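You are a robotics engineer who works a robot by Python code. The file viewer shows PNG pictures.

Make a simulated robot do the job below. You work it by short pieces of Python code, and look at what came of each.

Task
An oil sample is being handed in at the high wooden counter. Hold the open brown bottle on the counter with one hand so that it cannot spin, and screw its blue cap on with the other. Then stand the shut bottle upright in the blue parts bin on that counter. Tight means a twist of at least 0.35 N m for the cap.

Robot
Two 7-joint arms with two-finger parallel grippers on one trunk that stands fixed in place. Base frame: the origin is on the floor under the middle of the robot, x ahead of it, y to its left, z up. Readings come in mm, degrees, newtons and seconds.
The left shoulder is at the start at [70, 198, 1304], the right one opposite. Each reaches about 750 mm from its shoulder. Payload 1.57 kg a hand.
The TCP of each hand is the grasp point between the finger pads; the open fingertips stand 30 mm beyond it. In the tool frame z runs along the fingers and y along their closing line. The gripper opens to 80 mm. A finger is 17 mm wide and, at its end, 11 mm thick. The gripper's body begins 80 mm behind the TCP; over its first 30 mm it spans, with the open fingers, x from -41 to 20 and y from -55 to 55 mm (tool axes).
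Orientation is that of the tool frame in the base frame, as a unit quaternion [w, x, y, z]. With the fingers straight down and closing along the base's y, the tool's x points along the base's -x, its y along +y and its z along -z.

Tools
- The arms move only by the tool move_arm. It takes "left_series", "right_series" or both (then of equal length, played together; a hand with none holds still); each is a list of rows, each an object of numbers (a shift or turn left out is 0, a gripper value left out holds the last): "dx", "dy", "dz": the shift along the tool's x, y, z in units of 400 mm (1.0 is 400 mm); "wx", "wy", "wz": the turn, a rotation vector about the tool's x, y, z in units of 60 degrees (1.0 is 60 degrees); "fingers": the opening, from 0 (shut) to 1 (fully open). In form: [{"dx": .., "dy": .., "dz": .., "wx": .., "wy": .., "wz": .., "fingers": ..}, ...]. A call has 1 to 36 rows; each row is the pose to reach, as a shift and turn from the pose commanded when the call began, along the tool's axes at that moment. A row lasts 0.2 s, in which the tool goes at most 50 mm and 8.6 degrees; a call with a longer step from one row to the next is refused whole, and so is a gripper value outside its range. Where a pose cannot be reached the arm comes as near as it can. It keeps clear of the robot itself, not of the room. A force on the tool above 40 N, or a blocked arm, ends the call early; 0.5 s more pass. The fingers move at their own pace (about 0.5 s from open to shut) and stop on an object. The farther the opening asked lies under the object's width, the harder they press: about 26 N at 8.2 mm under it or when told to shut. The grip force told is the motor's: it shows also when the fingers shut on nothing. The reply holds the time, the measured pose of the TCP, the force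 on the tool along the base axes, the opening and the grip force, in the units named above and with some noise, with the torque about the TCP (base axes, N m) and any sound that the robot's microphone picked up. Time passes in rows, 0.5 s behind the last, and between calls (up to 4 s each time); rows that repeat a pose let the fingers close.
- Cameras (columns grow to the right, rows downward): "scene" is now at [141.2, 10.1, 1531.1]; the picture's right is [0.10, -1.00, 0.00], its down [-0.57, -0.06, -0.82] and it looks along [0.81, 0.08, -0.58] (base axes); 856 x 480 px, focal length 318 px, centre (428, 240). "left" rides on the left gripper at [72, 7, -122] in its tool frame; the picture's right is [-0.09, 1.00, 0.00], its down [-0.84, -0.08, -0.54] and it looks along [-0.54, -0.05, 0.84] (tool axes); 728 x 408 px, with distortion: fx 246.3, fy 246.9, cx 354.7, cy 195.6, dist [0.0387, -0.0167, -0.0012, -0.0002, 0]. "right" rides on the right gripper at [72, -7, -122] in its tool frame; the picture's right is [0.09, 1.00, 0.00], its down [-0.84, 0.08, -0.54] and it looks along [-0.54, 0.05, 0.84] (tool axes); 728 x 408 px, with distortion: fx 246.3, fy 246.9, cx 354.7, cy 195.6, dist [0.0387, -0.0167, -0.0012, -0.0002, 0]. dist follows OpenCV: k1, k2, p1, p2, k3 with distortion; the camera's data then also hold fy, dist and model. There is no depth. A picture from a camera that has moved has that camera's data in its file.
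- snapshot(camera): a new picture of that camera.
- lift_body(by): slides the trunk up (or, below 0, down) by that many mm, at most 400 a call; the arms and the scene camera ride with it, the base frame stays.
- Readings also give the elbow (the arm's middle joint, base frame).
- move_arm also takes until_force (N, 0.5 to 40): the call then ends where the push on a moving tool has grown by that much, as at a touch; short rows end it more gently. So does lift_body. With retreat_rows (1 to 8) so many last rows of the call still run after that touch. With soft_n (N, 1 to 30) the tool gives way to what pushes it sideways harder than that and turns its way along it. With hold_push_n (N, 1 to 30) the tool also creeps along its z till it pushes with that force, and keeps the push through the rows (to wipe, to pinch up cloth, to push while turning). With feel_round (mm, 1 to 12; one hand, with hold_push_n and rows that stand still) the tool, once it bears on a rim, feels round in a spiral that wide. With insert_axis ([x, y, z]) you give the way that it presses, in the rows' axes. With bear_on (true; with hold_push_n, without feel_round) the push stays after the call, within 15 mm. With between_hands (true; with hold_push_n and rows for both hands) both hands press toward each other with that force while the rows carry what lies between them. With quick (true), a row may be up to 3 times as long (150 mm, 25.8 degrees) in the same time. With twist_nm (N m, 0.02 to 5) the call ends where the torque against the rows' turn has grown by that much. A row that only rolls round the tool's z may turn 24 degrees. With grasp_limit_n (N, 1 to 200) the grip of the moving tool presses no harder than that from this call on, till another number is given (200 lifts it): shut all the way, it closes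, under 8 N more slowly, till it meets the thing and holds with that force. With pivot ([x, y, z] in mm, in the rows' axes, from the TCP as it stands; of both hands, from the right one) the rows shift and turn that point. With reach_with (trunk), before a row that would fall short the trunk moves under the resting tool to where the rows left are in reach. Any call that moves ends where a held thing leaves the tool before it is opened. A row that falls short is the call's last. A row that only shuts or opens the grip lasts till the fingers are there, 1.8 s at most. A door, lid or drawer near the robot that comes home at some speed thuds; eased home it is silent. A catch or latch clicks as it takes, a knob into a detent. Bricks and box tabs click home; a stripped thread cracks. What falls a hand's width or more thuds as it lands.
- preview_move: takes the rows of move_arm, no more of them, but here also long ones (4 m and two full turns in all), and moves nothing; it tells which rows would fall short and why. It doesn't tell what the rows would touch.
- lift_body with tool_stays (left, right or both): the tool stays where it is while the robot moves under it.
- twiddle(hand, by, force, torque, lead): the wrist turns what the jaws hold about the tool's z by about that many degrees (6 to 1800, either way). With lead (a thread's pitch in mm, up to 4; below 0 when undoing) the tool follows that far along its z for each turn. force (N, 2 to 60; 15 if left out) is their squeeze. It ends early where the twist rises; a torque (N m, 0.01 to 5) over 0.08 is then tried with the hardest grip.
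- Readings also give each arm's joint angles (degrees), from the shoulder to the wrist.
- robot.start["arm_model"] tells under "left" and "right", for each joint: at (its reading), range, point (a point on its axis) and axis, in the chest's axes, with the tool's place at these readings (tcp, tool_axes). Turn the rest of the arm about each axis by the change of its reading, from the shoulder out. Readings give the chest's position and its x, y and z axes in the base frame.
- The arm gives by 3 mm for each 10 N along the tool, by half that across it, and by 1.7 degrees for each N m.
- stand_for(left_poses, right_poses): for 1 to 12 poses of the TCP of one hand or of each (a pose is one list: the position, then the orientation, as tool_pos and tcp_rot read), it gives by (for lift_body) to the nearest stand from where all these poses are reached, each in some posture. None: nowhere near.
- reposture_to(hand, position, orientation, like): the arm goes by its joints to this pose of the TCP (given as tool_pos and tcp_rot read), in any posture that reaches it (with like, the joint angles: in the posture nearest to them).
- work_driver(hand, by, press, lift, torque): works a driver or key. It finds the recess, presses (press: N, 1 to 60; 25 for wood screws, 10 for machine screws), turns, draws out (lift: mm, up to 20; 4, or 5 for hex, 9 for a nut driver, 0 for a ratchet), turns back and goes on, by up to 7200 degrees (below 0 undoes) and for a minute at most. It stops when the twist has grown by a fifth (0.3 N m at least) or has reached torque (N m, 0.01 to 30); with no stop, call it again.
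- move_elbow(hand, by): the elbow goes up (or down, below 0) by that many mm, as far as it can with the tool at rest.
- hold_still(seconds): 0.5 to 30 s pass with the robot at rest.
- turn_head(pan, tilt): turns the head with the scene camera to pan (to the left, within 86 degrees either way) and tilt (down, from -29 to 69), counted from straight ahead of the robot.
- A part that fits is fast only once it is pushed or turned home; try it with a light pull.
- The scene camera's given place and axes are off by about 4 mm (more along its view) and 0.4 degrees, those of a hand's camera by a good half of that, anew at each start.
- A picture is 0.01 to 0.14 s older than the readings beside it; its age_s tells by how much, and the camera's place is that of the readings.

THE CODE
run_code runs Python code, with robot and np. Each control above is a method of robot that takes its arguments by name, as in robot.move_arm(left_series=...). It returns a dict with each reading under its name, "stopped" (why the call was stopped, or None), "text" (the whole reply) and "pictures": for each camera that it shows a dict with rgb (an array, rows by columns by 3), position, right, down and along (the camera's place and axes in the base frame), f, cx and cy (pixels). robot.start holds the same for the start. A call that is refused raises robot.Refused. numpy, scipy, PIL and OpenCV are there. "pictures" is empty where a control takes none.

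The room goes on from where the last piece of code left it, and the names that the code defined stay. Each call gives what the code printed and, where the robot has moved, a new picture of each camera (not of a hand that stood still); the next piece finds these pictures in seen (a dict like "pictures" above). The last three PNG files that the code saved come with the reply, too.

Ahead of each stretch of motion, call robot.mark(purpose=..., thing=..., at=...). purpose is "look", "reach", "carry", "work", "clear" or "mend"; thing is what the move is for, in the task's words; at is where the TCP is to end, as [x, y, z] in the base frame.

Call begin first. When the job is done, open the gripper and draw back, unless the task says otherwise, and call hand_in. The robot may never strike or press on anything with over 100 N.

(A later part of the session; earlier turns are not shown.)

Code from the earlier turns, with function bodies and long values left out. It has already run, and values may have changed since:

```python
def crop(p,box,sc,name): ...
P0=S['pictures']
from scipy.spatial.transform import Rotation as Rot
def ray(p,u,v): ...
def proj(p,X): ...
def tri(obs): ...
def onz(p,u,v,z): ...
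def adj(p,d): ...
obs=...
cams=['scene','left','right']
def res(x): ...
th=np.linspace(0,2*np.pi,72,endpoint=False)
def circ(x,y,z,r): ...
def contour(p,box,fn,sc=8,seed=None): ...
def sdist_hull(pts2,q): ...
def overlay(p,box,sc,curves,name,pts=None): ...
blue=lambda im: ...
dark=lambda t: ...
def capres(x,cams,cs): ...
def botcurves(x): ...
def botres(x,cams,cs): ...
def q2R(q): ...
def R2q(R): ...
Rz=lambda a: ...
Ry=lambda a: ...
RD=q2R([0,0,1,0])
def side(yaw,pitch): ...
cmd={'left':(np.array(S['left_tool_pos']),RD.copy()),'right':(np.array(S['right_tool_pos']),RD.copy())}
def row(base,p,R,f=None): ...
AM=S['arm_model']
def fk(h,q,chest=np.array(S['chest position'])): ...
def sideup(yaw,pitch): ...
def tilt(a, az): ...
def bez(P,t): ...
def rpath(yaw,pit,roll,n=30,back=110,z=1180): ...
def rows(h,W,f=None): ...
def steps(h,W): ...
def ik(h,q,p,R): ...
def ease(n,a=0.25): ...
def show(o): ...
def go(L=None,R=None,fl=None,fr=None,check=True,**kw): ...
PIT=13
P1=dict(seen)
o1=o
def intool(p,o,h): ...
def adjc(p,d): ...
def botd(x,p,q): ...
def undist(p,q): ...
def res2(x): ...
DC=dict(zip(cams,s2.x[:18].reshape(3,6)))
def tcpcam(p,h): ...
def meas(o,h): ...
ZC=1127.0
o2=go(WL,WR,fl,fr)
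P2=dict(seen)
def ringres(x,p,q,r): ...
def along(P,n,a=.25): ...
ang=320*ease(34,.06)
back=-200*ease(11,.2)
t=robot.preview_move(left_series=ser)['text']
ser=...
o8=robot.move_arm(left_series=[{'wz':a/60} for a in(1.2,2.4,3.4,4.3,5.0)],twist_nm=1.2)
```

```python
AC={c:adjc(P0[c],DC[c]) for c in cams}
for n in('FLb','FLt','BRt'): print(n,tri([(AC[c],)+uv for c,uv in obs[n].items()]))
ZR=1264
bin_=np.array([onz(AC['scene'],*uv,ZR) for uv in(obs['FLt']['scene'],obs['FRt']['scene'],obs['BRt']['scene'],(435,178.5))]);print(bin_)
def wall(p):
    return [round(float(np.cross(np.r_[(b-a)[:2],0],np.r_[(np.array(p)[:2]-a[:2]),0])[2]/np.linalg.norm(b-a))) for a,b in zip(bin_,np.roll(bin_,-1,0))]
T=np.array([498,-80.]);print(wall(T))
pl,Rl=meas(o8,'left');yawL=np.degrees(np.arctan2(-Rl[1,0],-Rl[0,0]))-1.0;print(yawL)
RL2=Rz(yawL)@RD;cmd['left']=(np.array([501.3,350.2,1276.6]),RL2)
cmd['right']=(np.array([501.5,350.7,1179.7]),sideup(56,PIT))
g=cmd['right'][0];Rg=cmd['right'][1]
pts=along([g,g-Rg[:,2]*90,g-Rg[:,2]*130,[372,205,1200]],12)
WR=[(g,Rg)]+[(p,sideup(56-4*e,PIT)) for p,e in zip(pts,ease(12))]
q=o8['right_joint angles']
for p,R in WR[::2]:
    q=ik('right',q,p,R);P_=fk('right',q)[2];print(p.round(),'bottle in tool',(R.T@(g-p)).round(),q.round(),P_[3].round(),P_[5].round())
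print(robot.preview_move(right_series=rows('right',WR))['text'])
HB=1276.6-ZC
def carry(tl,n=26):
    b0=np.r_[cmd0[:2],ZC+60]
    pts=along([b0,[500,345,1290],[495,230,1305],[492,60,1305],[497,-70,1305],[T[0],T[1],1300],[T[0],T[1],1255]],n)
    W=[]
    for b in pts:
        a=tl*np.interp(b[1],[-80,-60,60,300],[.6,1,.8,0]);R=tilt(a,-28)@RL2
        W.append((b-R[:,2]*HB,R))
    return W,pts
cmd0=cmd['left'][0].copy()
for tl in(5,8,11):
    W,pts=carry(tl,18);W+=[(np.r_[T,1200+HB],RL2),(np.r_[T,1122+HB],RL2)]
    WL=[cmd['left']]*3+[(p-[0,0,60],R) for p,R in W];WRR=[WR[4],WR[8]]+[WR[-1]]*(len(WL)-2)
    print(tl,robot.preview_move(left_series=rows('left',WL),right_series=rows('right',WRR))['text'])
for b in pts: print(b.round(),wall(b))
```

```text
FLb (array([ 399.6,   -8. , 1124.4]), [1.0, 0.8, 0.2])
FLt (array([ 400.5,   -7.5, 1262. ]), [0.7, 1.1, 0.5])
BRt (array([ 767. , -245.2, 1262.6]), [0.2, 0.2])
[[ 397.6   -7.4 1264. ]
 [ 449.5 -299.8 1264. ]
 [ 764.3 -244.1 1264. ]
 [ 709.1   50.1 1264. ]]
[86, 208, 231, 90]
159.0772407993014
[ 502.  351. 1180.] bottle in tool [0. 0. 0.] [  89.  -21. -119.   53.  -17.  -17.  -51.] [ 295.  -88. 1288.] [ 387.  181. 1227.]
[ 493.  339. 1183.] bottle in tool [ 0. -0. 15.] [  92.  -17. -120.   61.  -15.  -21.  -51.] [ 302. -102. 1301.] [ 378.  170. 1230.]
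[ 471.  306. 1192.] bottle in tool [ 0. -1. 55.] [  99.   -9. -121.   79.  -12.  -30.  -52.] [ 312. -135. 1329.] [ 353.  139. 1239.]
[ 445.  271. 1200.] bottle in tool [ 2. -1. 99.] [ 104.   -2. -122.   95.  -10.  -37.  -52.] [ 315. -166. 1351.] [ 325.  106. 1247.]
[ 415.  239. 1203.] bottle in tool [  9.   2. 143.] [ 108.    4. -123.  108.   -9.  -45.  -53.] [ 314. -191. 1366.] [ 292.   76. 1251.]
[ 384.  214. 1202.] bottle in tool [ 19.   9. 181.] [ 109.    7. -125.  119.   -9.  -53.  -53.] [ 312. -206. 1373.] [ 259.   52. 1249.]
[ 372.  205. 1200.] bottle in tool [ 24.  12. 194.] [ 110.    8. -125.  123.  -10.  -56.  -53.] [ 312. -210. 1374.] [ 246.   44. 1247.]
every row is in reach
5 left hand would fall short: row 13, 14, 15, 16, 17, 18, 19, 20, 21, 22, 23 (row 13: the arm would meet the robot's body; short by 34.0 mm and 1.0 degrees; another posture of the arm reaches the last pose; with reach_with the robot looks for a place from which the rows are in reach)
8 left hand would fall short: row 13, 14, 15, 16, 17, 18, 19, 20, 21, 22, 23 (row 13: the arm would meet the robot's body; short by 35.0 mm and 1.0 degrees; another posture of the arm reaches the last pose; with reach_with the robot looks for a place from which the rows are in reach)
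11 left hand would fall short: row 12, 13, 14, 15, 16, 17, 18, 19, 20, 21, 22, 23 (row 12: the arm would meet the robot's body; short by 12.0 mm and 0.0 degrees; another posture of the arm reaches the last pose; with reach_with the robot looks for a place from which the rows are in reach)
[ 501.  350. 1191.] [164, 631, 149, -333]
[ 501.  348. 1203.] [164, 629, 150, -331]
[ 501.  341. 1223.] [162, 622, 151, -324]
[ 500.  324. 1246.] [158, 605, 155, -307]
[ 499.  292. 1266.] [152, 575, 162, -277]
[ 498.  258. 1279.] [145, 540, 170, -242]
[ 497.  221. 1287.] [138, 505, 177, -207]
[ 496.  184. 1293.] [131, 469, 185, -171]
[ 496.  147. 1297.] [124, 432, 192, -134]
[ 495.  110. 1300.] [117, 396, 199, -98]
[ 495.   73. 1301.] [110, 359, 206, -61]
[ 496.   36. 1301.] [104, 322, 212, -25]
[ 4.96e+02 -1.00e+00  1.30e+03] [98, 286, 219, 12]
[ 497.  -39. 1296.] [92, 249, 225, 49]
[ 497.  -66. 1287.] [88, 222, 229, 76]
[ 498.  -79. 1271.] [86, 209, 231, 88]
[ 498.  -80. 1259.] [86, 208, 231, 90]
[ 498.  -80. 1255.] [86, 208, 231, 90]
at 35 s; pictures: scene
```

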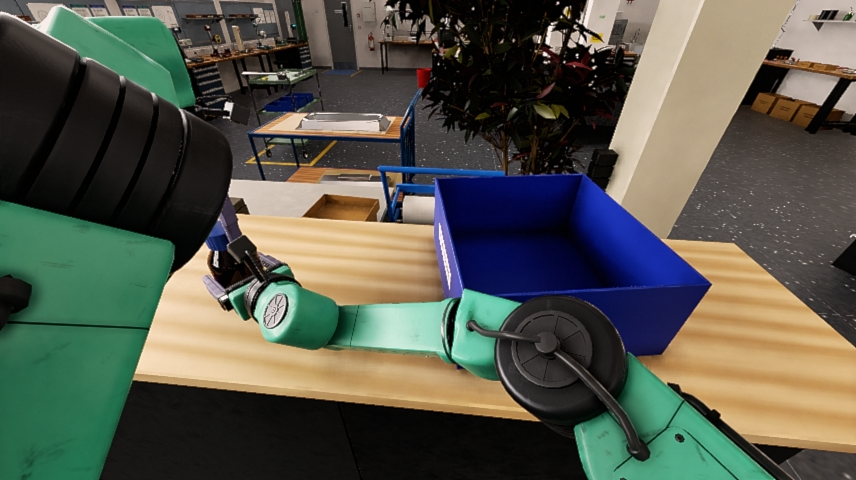

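```python
C=np.array([501.3,350.7,1254.0]);DEP=8
def plan_regrip(yaw,pit):
    l0=cmd['left'][0];g=cmd['right'][0]
    lp=along([l0,l0+[0,0,75],l0+[-25,25,85],[400,505,1355]],11)
    WL=[cmd['left']]+[(p,RL2) for p in lp]
    WR=[cmd['right']]*8
    for e in ease(8,.3):
        R=sideup(56+(yaw-56)*e,PIT+(pit-PIT)*e);WR.append((g+(C-g)*e-R[:,2]*DEP*e,R))
    WR.append(WR[-1]);WL+=[WL[-1]]*(len(WR)-len(WL))
    return WL,WR
T=np.array([600,-122.])
def plan_carry(yaw,pit,n=30,zend=1275):
    pts=along([C,C+[0,0,150],[510,290,1450],[560,80,1440],[600,-110,1460],np.r_[T,1440],np.r_[T,1400],np.r_[T,zend]],n,.2)
    W=[]
    for p in pts:
        R=sideup(np.interp(p[1],[T[1],C[1]],[12,yaw]),pit);W.append((p-R[:,2]*DEP,R))
    return W,pts
for yaw,pit in[(56,25),(56,28),(58,30),(58,33),(60,36)]:
    WL,WR=plan_regrip(yaw,pit);W,pts=plan_carry(yaw,pit,18,1250)
    print(yaw,pit,robot.preview_move(left_series=rows('left',WL+[WL[-1]]*18),right_series=rows('right',WR+W))['text'])
np.set_printoptions(suppress=True)
for p,R in WL[:12]: print(p.round())
W,pts=plan_carry(56,28)
for b,(p,R) in zip(pts,W): print(b.round(),'bottom',round(b[2]-127),wall(b),'wrist',(p-R[:,2]*210).round())
```

```text
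56 25 every row is in reach
56 28 every row is in reach
58 30 every row is in reach
58 33 right hand would fall short: row 19, 20 (row 19: the arm would meet the robot's body; short by 21.0 mm and 0.0 degrees; another posture of the arm reaches the last pose; with reach_with the robot looks for a place from which the rows are in reach)
60 36 right hand would fall short: row 15, 16, 17, 18, 19, 20, 21 (row 15: joint 2 at its end (1 is at the shoulder); short by 8.0 mm and 2.0 degrees; another posture of the arm reaches the last pose; with reach_with the robot looks for a place from which the rows are in reach)
[ 501.  350. 1277.]
[ 501.  350. 1282.]
[ 501.  351. 1297.]
[ 496.  356. 1322.]
[ 484.  372. 1342.]
[ 469.  394. 1352.]
[ 454.  417. 1355.]
[ 439.  441. 1357.]
[ 424.  465. 1357.]
[ 410.  487. 1356.]
[ 403.  501. 1355.]
[ 400.  505. 1355.]
[ 501.  351. 1256.] bottom 1129 [165, 632, 149, -333] wrist [ 394.  191. 1359.]
[ 501.  351. 1264.] bottom 1137 [165, 631, 149, -333] wrist [ 394.  191. 1366.]
[ 501.  350. 1276.] bottom 1149 [165, 631, 149, -333] wrist [ 394.  191. 1379.]
[ 502.  348. 1293.] bottom 1166 [165, 629, 149, -331] wrist [ 393.  189. 1396.]
[ 502.  344. 1315.] bottom 1188 [165, 625, 149, -327] wrist [ 393.  186. 1418.]
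[ 504.  335. 1341.] bottom 1214 [165, 615, 149, -317] wrist [ 392.  178. 1443.]
[ 507.  319. 1365.] bottom 1238 [165, 599, 149, -301] wrist [ 392.  165. 1467.]
[ 512.  297. 1385.] bottom 1258 [166, 577, 148, -279] wrist [ 391.  147. 1487.]
[ 517.  272. 1400.] bottom 1273 [166, 551, 148, -253] wrist [ 390.  127. 1502.]
[ 523.  245. 1411.] bottom 1284 [167, 524, 147, -226] wrist [ 389.  106. 1513.]
[ 529.  217. 1419.] bottom 1292 [168, 496, 147, -197] wrist [ 389.   85. 1522.]
[ 535.  189. 1426.] bottom 1299 [169, 467, 146, -168] wrist [ 389.   63. 1528.]
[ 541.  161. 1431.] bottom 1304 [170, 437, 145, -139] wrist [ 390.   41. 1533.]
[ 547.  132. 1435.] bottom 1308 [171, 408, 144, -110] wrist [ 391.   20. 1537.]
[ 553.  103. 1437.] bottom 1310 [173, 379, 143, -80] wrist [ 392.   -2. 1540.]
[ 559.   74. 1439.] bottom 1312 [174, 349, 143, -51] wrist [ 393.  -23. 1542.]
[ 566.   45. 1440.] bottom 1313 [175, 320, 142, -21] wrist [ 395.  -44. 1542.]
[ 572.   16. 1440.] bottom 1313 [176, 290, 141, 8] wrist [ 397.  -65. 1542.]
[ 578.  -13. 1439.] bottom 1312 [177, 260, 140, 38] wrist [ 400.  -85. 1541.]
[ 584.  -41. 1435.] bottom 1308 [178, 231, 140, 67] wrist [ 403. -106. 1538.]
[ 590.  -70. 1429.] bottom 1302 [178, 202, 139, 96] wrist [ 406. -126. 1531.]
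[ 595.  -96. 1416.] bottom 1289 [179, 176, 139, 123] wrist [ 409. -144. 1518.]
[ 598. -113. 1393.] bottom 1266 [179, 158, 139, 140] wrist [ 411. -156. 1495.]
[ 600. -120. 1364.] bottom 1237 [179, 151, 139, 147] wrist [ 412. -160. 1466.]
[ 600. -122. 1337.] bottom 1210 [179, 149, 139, 149] wrist [ 412. -162. 1439.]
[ 600. -122. 1314.] bottom 1187 [179, 149, 139, 149] wrist [ 412. -162. 1417.]
[ 600. -122. 1297.] bottom 1170 [179, 149, 139, 149] wrist [ 412. -162. 1400.]
[ 600. -122. 1285.] bottom 1158 [179, 149, 139, 149] wrist [ 412. -162. 1387.]
[ 600. -122. 1277.] bottom 1150 [179, 149, 139, 149] wrist [ 412. -162. 1380.]
[ 600. -122. 1275.] bottom 1148 [179, 149, 139, 149] wrist [ 412. -162. 1377.]
at 35 s; pictures: scene
```

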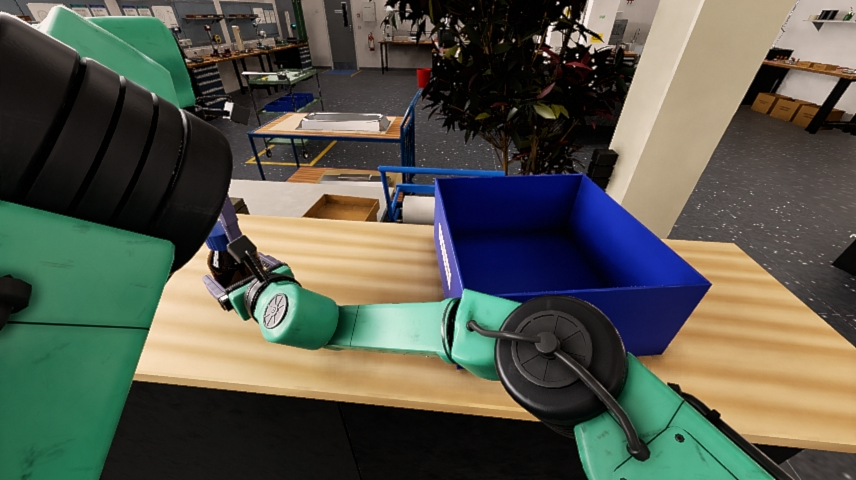

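```python
WL,WR=plan_regrip(56,27)
fl=[0.85]+[1.0]*(len(WL)-1)
fr=[0.0]*5+[1.0]*9+[0.85,0.7,0.0]
print(len(WR),len(fr),steps('left',WL),steps('right',WR),[round(w[0][2]) for w in WR])
robot.mark(purpose='reach',thing='shut bottle, by its cap (the left hand lets go and draws back)',at=[float(v) for v in WR[-1][0]])
o9=go(WL,WR,fl,fr)
```

```text
17 17 (np.float64(28.4), np.float64(0.0)) (np.float64(14.0), np.float64(2.5)) [1180, 1180, 1180, 1180, 1180, 1180, 1180, 1180, 1183, 1191, 1205, 1218, 1232, 1246, 1255, 1258, 1258]
time_s: 40.7
left_tool_pos: [400.6, 506.2, 1354.1]
left_tcp_rot: [0.003, 0.983, -0.183, -0.001]
left_force: [-0.2, -0.3, 0.1]
left_torque: [0.01, -0.01, 0.02]
left_width: 79.7
left_finger_force: 0.1
left_joint angles: [141.6, 12.3, 102.1, 55.0, 35.9, 101.6, -88.4]
left_elbow: [224.9, 277.7, 1487.3]
right_tool_pos: [497.3, 343.9, 1258.2]
right_tcp_rot: [-0.239, 0.757, 0.394, 0.463]
right_force: [1.7, 0.4, 3.1]
right_torque: [0.05, -0.03, -0.04]
right_width: 45.9
right_finger_force: 26.1
right_joint angles: [98.8, -18.8, -97.2, 67.0, 51.8, -35.4, -121.6]
right_elbow: [294.1, -89.5, 1335.0]
left joints allow a turn about the tool's z of: [100.0, -270.0]
right joints allow a turn about the tool's z of: [80.0, -60.0]
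trunk travel left (down, up): [-877.0, 63.0]
chest position: [3.8, 3.9, 1305.1]
chest axes: [[1.0, 0.0, -0.0027], [0.0, 1.0, -0.0018], [0.0027, 0.0018, 1.0]]
head pan, tilt: [5.5, 35.0]
at 41 s; pictures: scene, right, left
```

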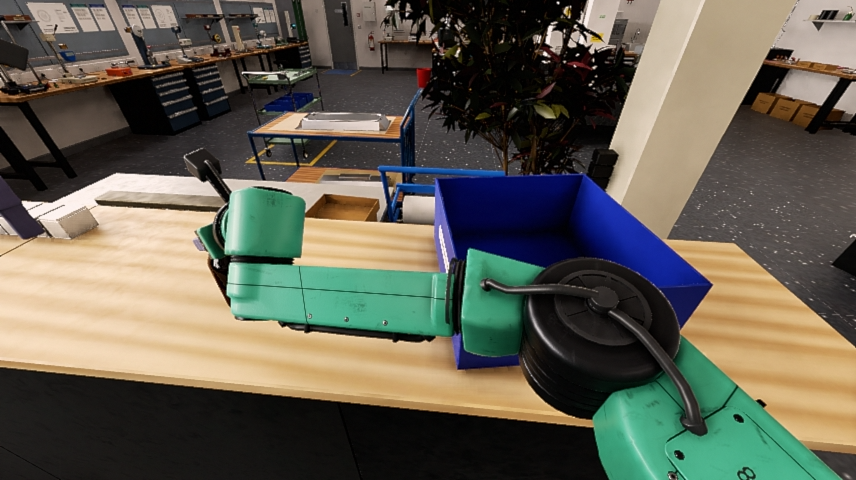

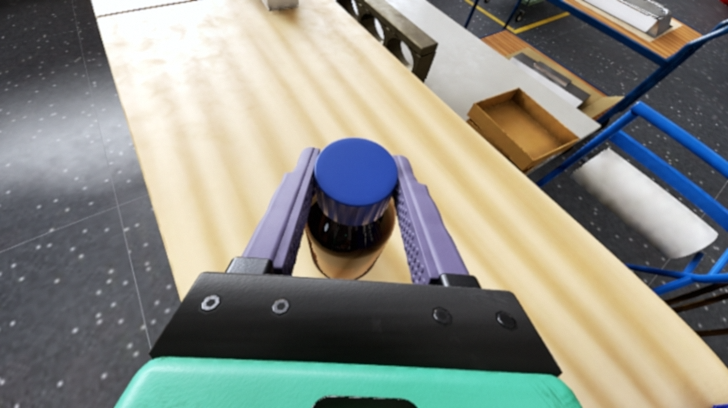

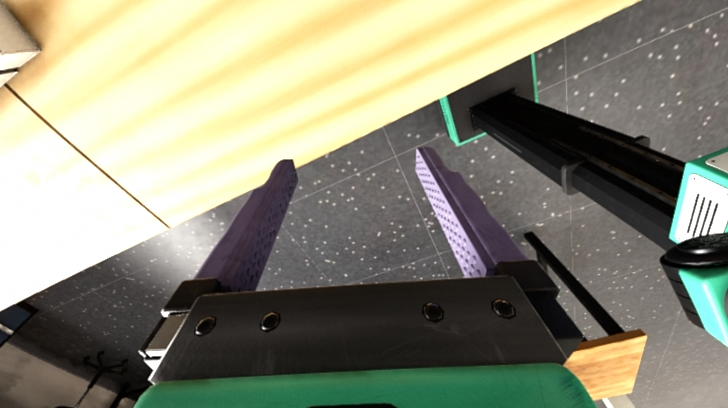

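```python
P9=dict(seen)
def axes(h,q):
    m=AM[h];R=np.eye(3);out=[]
    for i in range(7):
        a=np.array(m['axis'][i]);out.append(R@a);R=R@Rot.from_rotvec(a/np.linalg.norm(a)*np.radians(q[i]-m['at'][i])).as_matrix()
    return np.array(out)
def skel(o,h='right'):
    q=o[h+'_joint angles'];p,R,P_=fk(h,q,np.array(o['chest position']));A=axes(h,q);print('j6 axis',A[5].round(2),'wrist',P_[5].round())
    cur=[np.array([P_[3],P_[5]]),np.array([P_[5],p]),np.array([P_[5],P_[5]+A[5]*100])]
    u=A[4];v=np.cross(A[5],u)
    for d in(-75,-50,0,50):
        cur.append(P_[5]+A[5]*d+30*(np.outer(np.cos(th),u)+np.outer(np.sin(th),v)))
    return cur
overlay(adjc(P9['scene'],DC['scene']),(160,130,560,400),3,skel(o9),'a.png')
overlay(adjc(P1['scene'],DC['scene']),(180,220,580,440),3,skel(o1),'b.png')
overlay(adjc(P2['scene'],DC['scene']),(180,220,580,440),3,skel(o2),'c.png')
```

```text
j6 axis [0.65 0.02 0.76] wrist [ 388.  192. 1358.]
j6 axis [-0.41  0.56  0.72] wrist [ 307.  125. 1253.]
j6 axis [-0.43  0.5   0.75] wrist [ 384.  181. 1230.]
at 41 s; pictures: a.png, b.png, c.png
```

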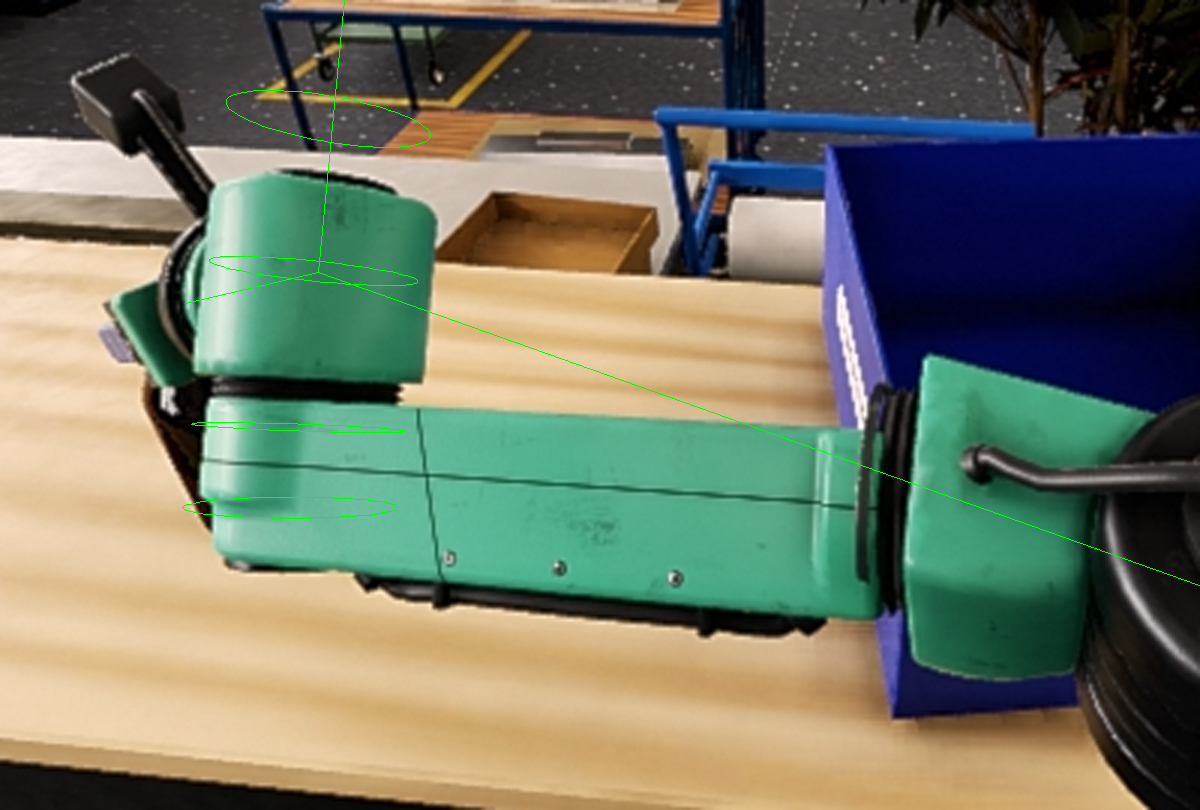

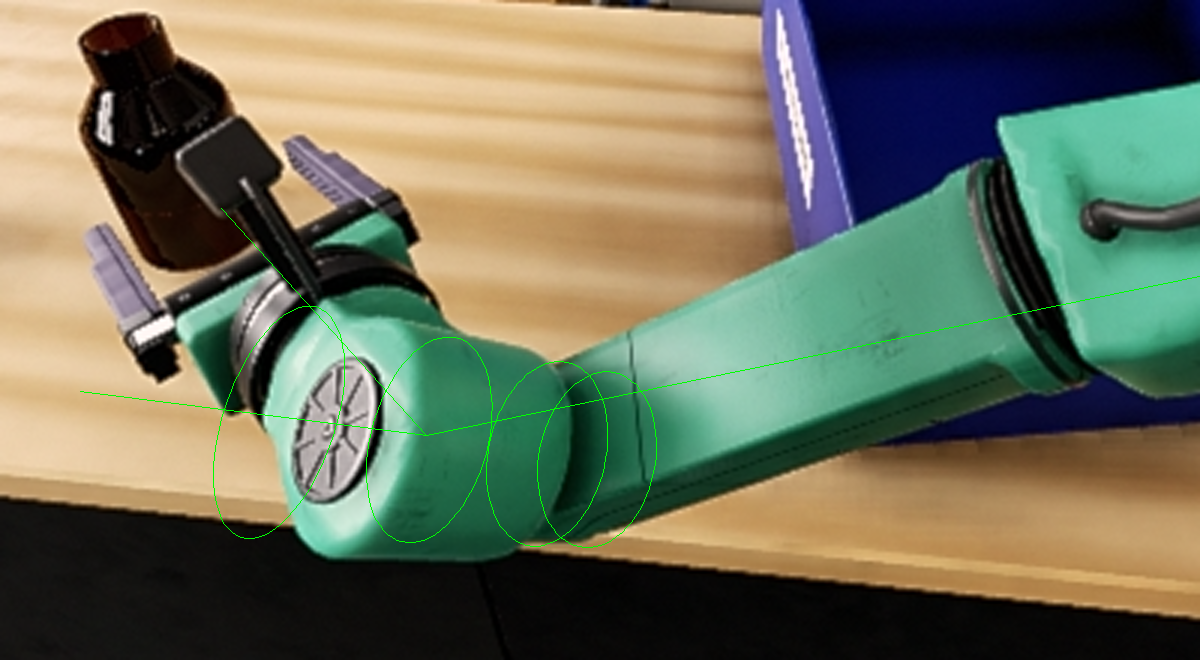

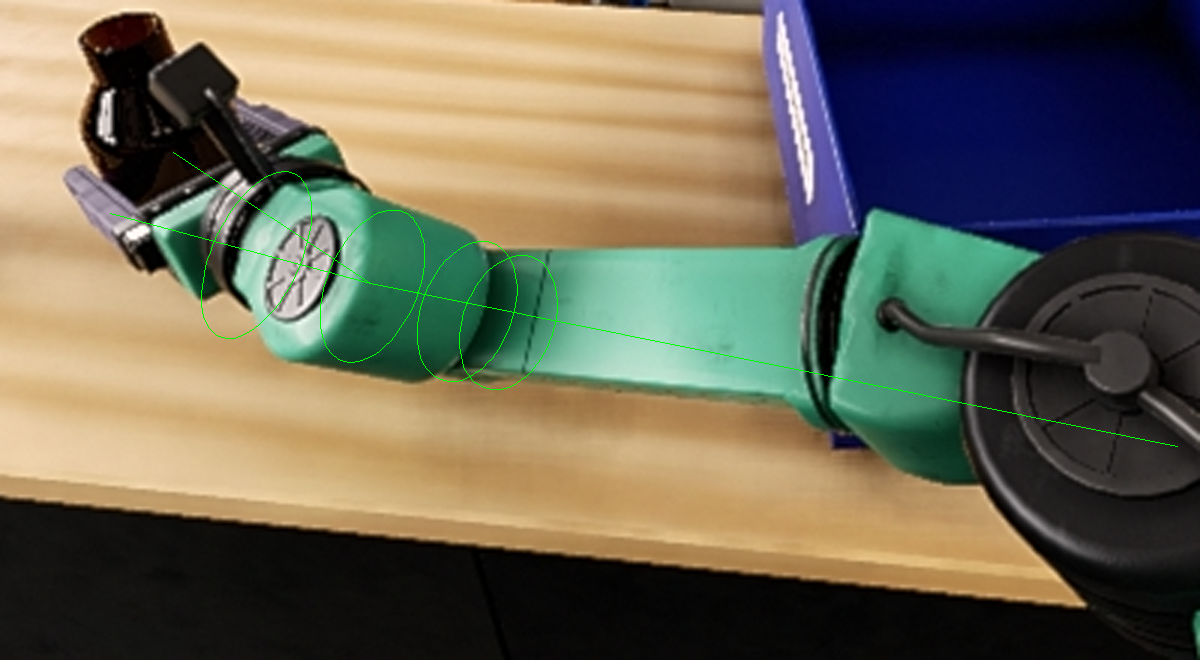

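```python
rim=np.vstack([np.linspace(a,b,100) for a,b in zip(bin_,np.roll(bin_,-1,0))])
def cyl(P,a,b,r):
    u=b-a;L=np.linalg.norm(u);u=u/L;t=(P-a)@u;rad=np.linalg.norm(P-a-np.outer(t,u),axis=1)
    d=np.c_[rad-r,np.abs(t-L/2)-L/2];return (np.linalg.norm(np.maximum(d,0),axis=1)+np.minimum(d.max(1),0)).min()
def clear(q,chest=np.array(o9['chest position']),dz=0):
    p,R,P_=fk('right',q,chest);A=axes('right',q);w=P_[5];Q=rim-[0,0,dz]
    X=(Q-p)@R;d=np.abs(X-[-10.5,0,-97])-[31,62,17];body=(np.linalg.norm(np.maximum(d,0),axis=1)+np.minimum(d.max(1),0)).min()
    return np.round([body,cyl(Q,p-R[:,2]*110,w,38),cyl(Q,w-A[5]*97,w+A[5]*35,32),cyl(Q,P_[4]-A[5]*12,w-A[5]*68,38),cyl(Q,P_[3]-A[3]*60,P_[3]+A[3]*60,58)])
q0=np.array(o9['right_joint angles'])
for T in([560,-130],[585,-125],[630,-118],[660,-112],[600,-70]):
  for yw in(0,15,30,45):
    T=np.array(T,float);q=q0
    for p in along([C,C+[0,0,150],[510,290,1450],[560,80,1440],np.r_[T,1460],np.r_[T,1440],np.r_[T,1400],np.r_[T,1256]],8,.2):
        R=sideup(np.interp(p[1],[T[1],C[1]],[yw,56]),27);q=ik('right',q,p-R[:,2]*DEP,R)
    out=[]
    for d in(-30,0,30):
        qq=ik('right',q+[d,0,-d,0,0,0,0],p-R[:,2]*DEP,R);out.append((round(fk('right',qq)[2][3][2]),clear(qq).astype(int).tolist()))
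    print(T,yw,q.round(),out)
```

```text
[ 560. -130.] 0 [ 101.   56. -101.  130.   30.  -72.  -93.] [(1270, [11, 20, 52, 49, 166]), (1329, [11, 20, 54, 53, 178]), (1388, [11, 20, 56, 57, 200])]
[ 560. -130.] 15 [  94.   66.  -94.  131.   34.  -54. -110.] [(1264, [13, 19, 59, 57, 205]), (1312, [13, 19, 58, 59, 216]), (1357, [13, 19, 58, 61, 229])]
[ 560. -130.] 30 [  90.   71.  -87.  128.   52.  -39. -134.] [(1267, [9, 22, 62, 61, 228]), (1306, [9, 22, 60, 62, 237]), (1341, [9, 22, 57, 62, 247])]
[ 560. -130.] 45 [  87.   71.  -79.  121.   87.  -35. -172.] [(1282, [9, 29, 62, 67, 227]), (1306, [9, 30, 61, 68, 233]), (1341, [9, 30, 61, 70, 242])]
[ 585. -125.] 0 [ 100.   52. -101.  123.   30.  -70.  -94.] [(1269, [31, 31, 29, 26, 150]), (1331, [31, 31, 31, 30, 162]), (1391, [31, 31, 33, 35, 185])]
[ 585. -125.] 15 [  94.   61.  -94.  124.   35.  -53. -111.] [(1261, [35, 31, 37, 35, 185]), (1313, [35, 31, 36, 36, 196]), (1362, [35, 31, 35, 38, 211])]
[ 585. -125.] 30 [  90.   66.  -87.  122.   53.  -39. -136.] [(1260, [27, 34, 45, 41, 205]), (1306, [27, 34, 41, 41, 215]), (1346, [27, 34, 37, 41, 226])]
[ 585. -125.] 45 [  95.   66.  -87.  115.   88.  -33. -172.] [(1306, [27, 42, 56, 53, 210]), (1324, [27, 42, 56, 54, 214]), (1345, [27, 42, 56, 55, 220])]
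[ 630. -118.] 0 [  99.   45. -101.  111.   32.  -65.  -96.] [(1269, [65, 52, -5, -4, 125]), (1331, [65, 52, -7, -3, 135]), (1393, [65, 52, -7, 2, 161])]
[ 630. -118.] 15 [  93.   53.  -93.  112.   37.  -49. -114.] [(1257, [78, 51, 1, 6, 152]), (1313, [78, 51, -3, 2, 163]), (1366, [78, 51, -5, 3, 178])]
[ 630. -118.] 30 [  89.   57.  -86.  109.   57.  -37. -141.] [(1254, [49, 56, 22, 21, 166]), (1305, [49, 56, 13, 16, 176]), (1353, [49, 56, 4, 11, 189])]
[ 630. -118.] 45 [ 102.   57.  -97.  104.   90.  -28. -172.] [(1331, [33, 61, 46, 43, 178]), (1337, [33, 61, 46, 43, 179]), (1343, [33, 61, 46, 43, 181])]
[ 660. -112.] 0 [  99.   40. -100.  102.   33.  -61.  -98.] [(1269, [65, 66, 4, -10, 109]), (1331, [65, 66, 3, -4, 117]), (1392, [65, 66, 7, -2, 144])]
[ 660. -112.] 15 [  93.   47.  -93.  103.   39.  -47. -117.] [(1257, [79, 65, 7, -2, 131]), (1313, [79, 65, 2, 0, 140]), (1367, [79, 65, 2, -2, 156])]
[ 660. -112.] 30 [  89.   51.  -86.  100.   60.  -36. -146.] [(1254, [50, 71, 28, 13, 141]), (1305, [50, 71, 19, 17, 150]), (1356, [50, 71, 11, 14, 164])]
[ 660. -112.] 45 [ 102.   51.  -99.   96.   90.  -27. -172.] [(1337, [37, 64, 46, 41, 154]), (1340, [37, 64, 46, 41, 155]), (1343, [37, 64, 46, 42, 156])]
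[600. -70.] 0 [ 102.   39. -103.  115.   32.  -72.  -89.] [(1275, [15, 43, 7, 6, 107]), (1343, [15, 43, 10, 10, 116]), (1409, [15, 43, 13, 17, 155])]
[600. -70.] 15 [  95.   49.  -96.  118.   33.  -57. -105.] [(1258, [42, 42, 16, 13, 136]), (1319, [42, 42, 14, 14, 146]), (1379, [42, 42, 13, 16, 166])]
[600. -70.] 30 [  90.   54.  -88.  117.   46.  -42. -128.] [(1250, [50, 46, 24, 21, 157]), (1305, [50, 46, 18, 17, 166]), (1356, [50, 46, 12, 16, 180])]
[600. -70.] 45 [  87.   56.  -80.  111.   76.  -36. -163.] [(1249, [51, 56, 47, 38, 160]), (1302, [51, 56, 42, 37, 167]), (1355, [51, 56, 37, 34, 181])]
at 41 s; pictures: none, as the robot has not moved
```

```python
def bright(p):
    return dict(p,rgb=(255*(np.asarray(p['rgb'])/255.)**0.45).astype(np.uint8))
T=np.array([585,-125.])
overlay(bright(adjc(P2['scene'],DC['scene'])),(420,160,730,330),4,[circ(*T,1130,34)],'a.png')
overlay(bright(AC['right']),(120,130,370,300),4,[circ(*T,1130,34)],'b.png')
```

```text
at 41 s; pictures: a.png, b.png
```

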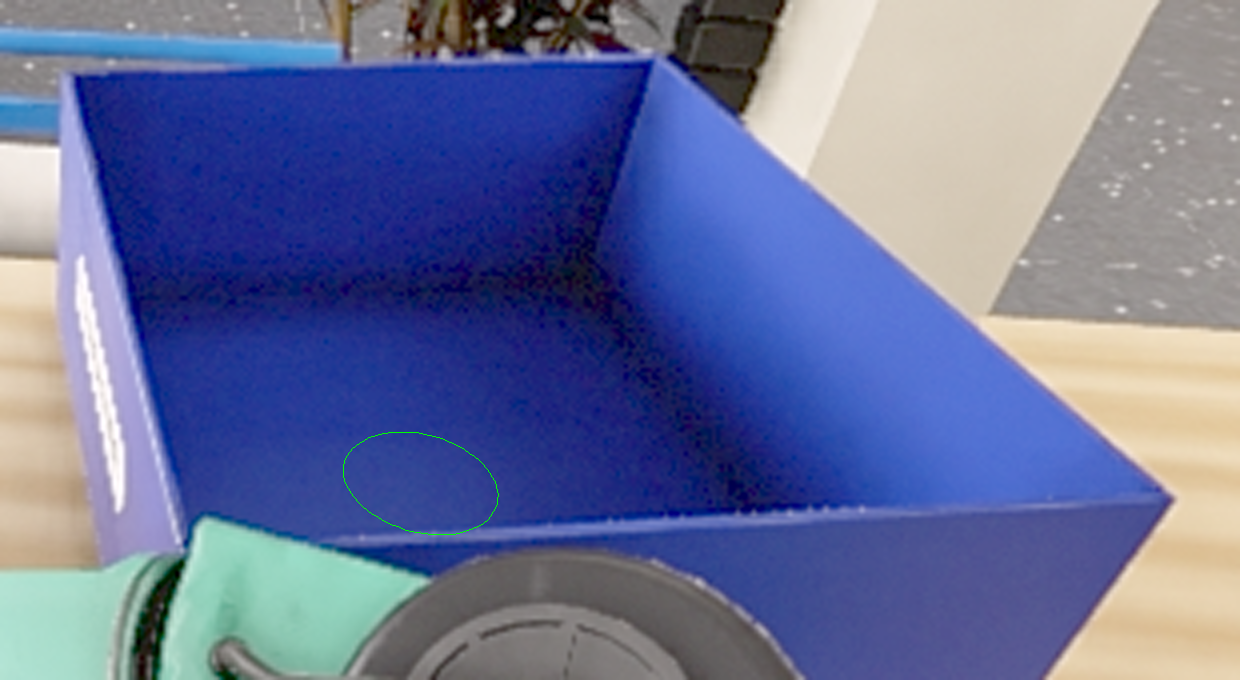

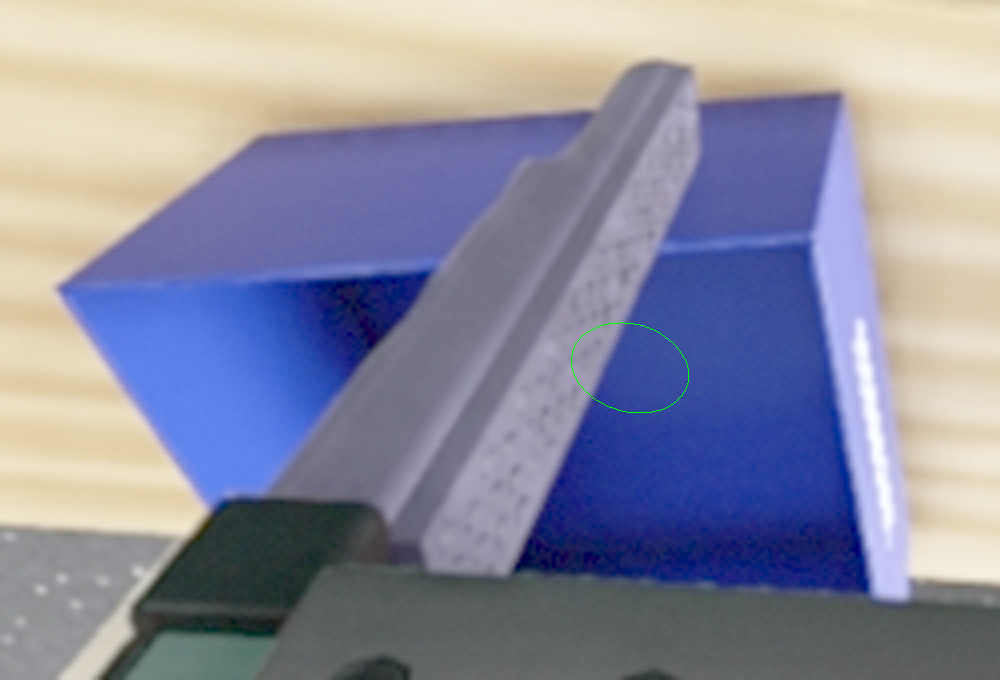

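```python
YB=22
pts=along([C,C+[0,0,150],[505,290,1445],[550,80,1435],[585,-115,1455],np.r_[T,1440],np.r_[T,1400],np.r_[T,1280]],30,.2)
W=[]
for p in pts:
    R=sideup(np.interp(p[1],[T[1],C[1]],[YB,56]),27);W.append((p-R[:,2]*DEP,R))
q=q0;cl=[]
for b,w in zip(pts,W):
    q=ik('right',q,*w);cl.append(np.r_[clear(q),cyl(rim,b,b-[0,0,127],35)])
cl=np.array(cl).min(0);print(cl.round(),steps('right',W))
if cl.min()>20:
    robot.mark(purpose='carry',thing='shut bottle',at=[float(W[-1][0][0]),float(W[-1][0][1]),1261.0])
    o10=go(None,W);print(clear(o10['right_joint angles'],np.array(o10['chest position']),-24))
```

```text
[45. 53. 51. 52. 52. 45.] (np.float64(29.1), np.float64(2.1))
time_s: 47.8
left_tool_pos: [401.1, 504.0, 1354.3]
left_tcp_rot: [0.003, 0.983, -0.183, -0.001]
left_force: [0.6, 0.2, 0.3]
left_torque: [-0.01, 0.0, 0.0]
left_width: 79.7
left_finger_force: 0.0
left_joint angles: [141.5, 12.5, 102.1, 54.8, 35.9, 101.6, -88.4]
left_elbow: [224.9, 278.9, 1489.0]
right_tool_pos: [571.4, -129.7, 1286.0]
right_tcp_rot: [-0.093, 0.839, 0.157, 0.513]
right_force: [-0.2, 0.7, -3.7]
right_torque: [-0.01, 0.04, 0.03]
right_width: 45.9
right_finger_force: 26.4
right_joint angles: [96.1, 65.0, -89.2, 126.1, 46.4, -49.5, -122.1]
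right_elbow: [201.4, -414.3, 1322.5]
right joints allow a turn about the tool's z of: [360.0, -70.0]
trunk travel left (down, up): [-877.0, 63.0]
chest position: [4.6, 0.5, 1304.0]
chest axes: [[1.0, 0.0, -0.0032], [0.0, 1.0, -0.0003], [0.0032, 0.0003, 1.0]]
head pan, tilt: [5.5, 35.0]
[ 23.  30.  49.  49. 209.]
at 48 s; pictures: scene, right
```

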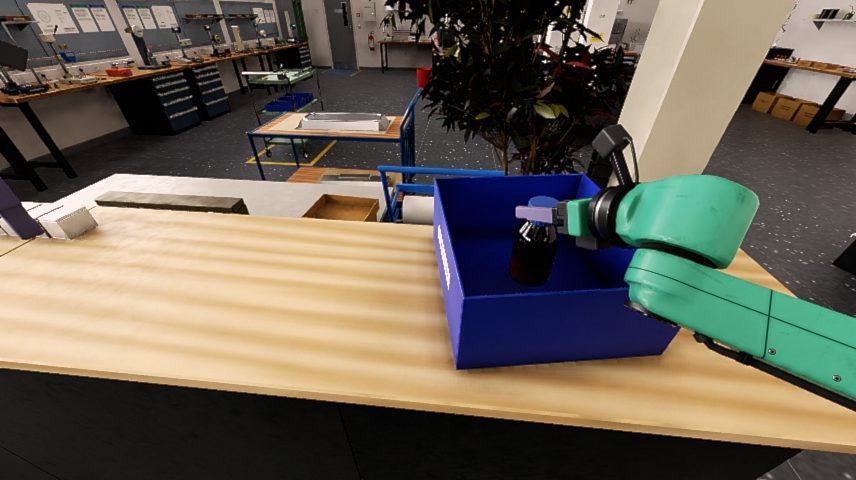

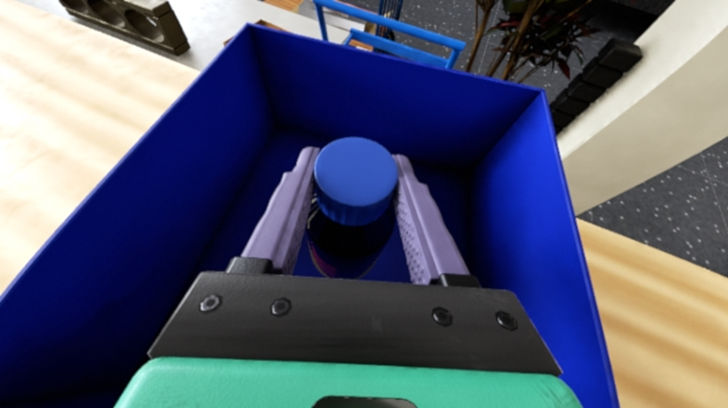

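```python
p0,R=cmd['right']
W=[(p0+[6*min(1,(i+1)/3),0,-d],R) for i,d in enumerate([3,7,11,15,18,20,22,24,26,28,30,32])]
robot.mark(purpose='carry',thing='shut bottle',at=[578,-129,1261])
o11=go(None,W,until_force=4)
```

```text
time_s: 50.4
left_tool_pos: [401.1, 503.7, 1354.3]
left_tcp_rot: [0.003, 0.983, -0.183, -0.001]
left_force: [0.6, 0.2, -0.2]
left_torque: [-0.02, 0.02, 0.0]
left_width: 79.7
left_finger_force: 0.1
left_joint angles: [141.4, 12.5, 102.1, 54.7, 36.0, 101.6, -88.4]
left_elbow: [224.9, 278.9, 1489.0]
right_tool_pos: [576.5, -128.3, 1261.2]
right_tcp_rot: [-0.094, 0.838, 0.157, 0.514]
right_force: [-0.8, -0.9, -2.7]
right_torque: [-0.01, 0.05, 0.01]
right_width: 45.9
right_finger_force: 26.1
right_joint angles: [92.5, 64.6, -90.4, 125.1, 41.3, -47.2, -120.0]
right_elbow: [200.2, -415.2, 1311.8]
right joints allow a turn about the tool's z of: [360.0, -60.0]
trunk travel left (down, up): [-878.0, 62.0]
chest position: [4.4, 0.3, 1304.0]
chest axes: [[1.0, 0.0, -0.003], [0.0, 1.0, -0.0001], [0.003, 0.0001, 1.0]]
head pan, tilt: [5.5, 35.0]
stopped in row 10 (right hand): the force on the tool changed by as much as was asked; the commanded pose now lies on the row's line, as far along as the tool got
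at 50 s; pictures: scene, right
```

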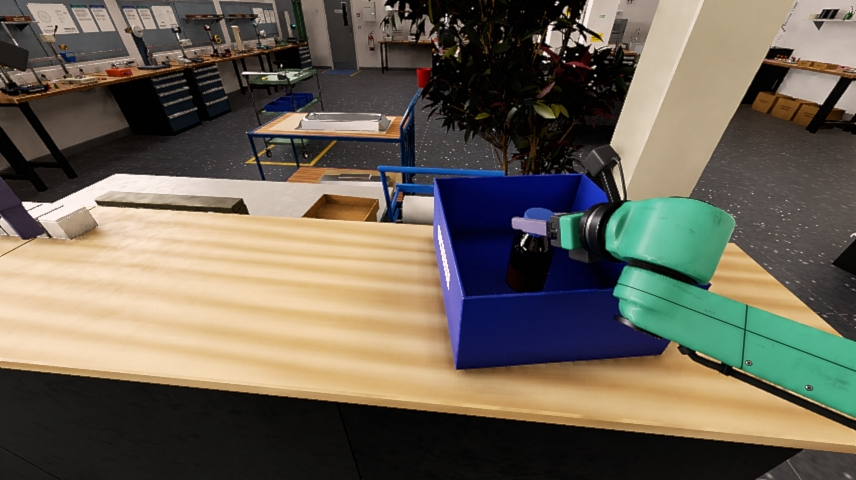

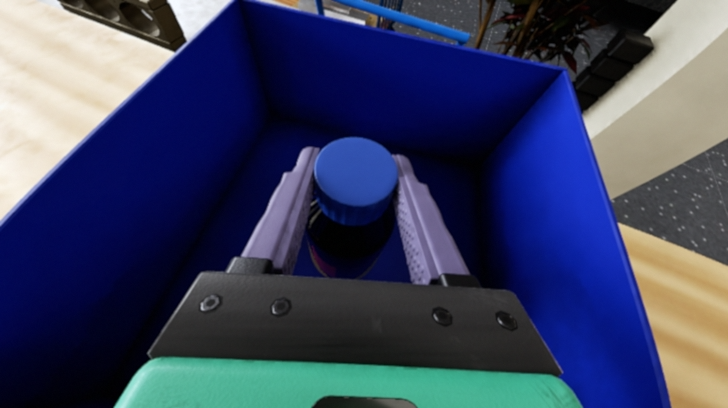

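```python
p0,R=cmd['right'];p1=p0-[0,0,1.0]
end=p1-R[:,2]*70+[0,0,85]
W=[(p1,R),(p1,R)]+[(p,R) for p in along([p1,p1-R[:,2]*12+[0,0,45],end],8,.3)]
robot.mark(purpose='clear',thing='shut bottle',at=[float(v) for v in end])
o12=go(None,W,None,[0.0]+[1.0]*9)
```

```text
time_s: 53.3
left_tool_pos: [399.3, 503.6, 1354.4]
left_tcp_rot: [0.002, 0.983, -0.183, -0.001]
left_force: [-0.2, 0.7, 0.3]
left_torque: [0.0, 0.0, 0.04]
left_width: 79.7
left_finger_force: 0.1
left_joint angles: [141.4, 12.6, 102.2, 54.7, 36.0, 101.6, -88.4]
left_elbow: [224.9, 278.9, 1489.0]
right_tool_pos: [517.3, -150.8, 1377.9]
right_tcp_rot: [-0.094, 0.839, 0.157, 0.513]
right_force: [-0.2, 0.7, -0.4]
right_torque: [0.02, -0.02, -0.03]
right_width: 79.9
right_finger_force: 0.1
right_joint angles: [107.5, 70.5, -78.0, 131.5, 69.1, -61.5, -130.8]
right_elbow: [170.2, -427.1, 1344.8]
right joints allow a turn about the tool's z of: [300.0, -40.0]
trunk travel left (down, up): [-878.0, 62.0]
chest position: [2.4, -0.1, 1305.0]
chest axes: [[1.0, 0.0, -0.0022], [0.0, 1.0, -0.0003], [0.0022, 0.0003, 1.0]]
head pan, tilt: [5.5, 35.0]
at 53 s; pictures: scene, right
```

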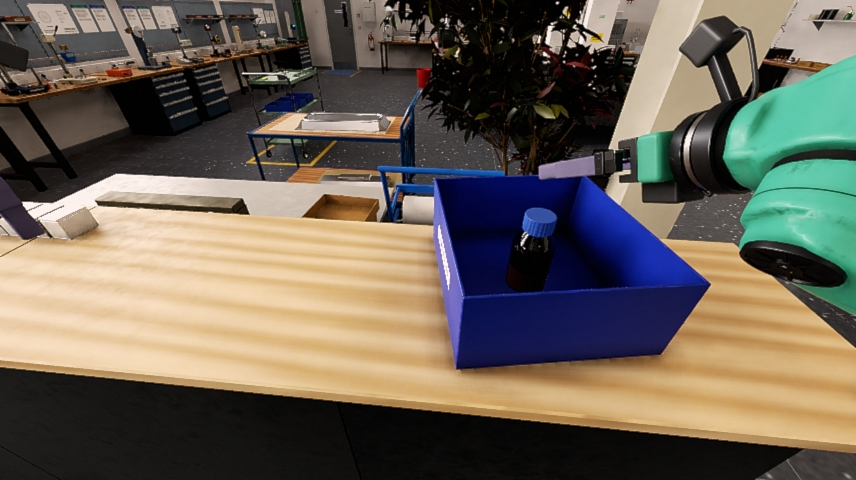

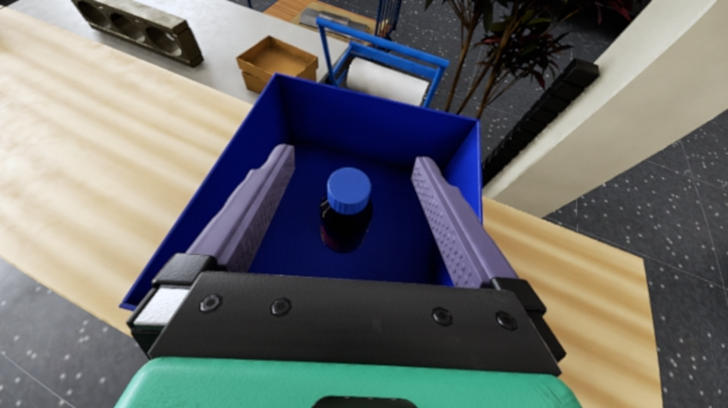

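Request:
hand_in()

```text
Handed in.
```

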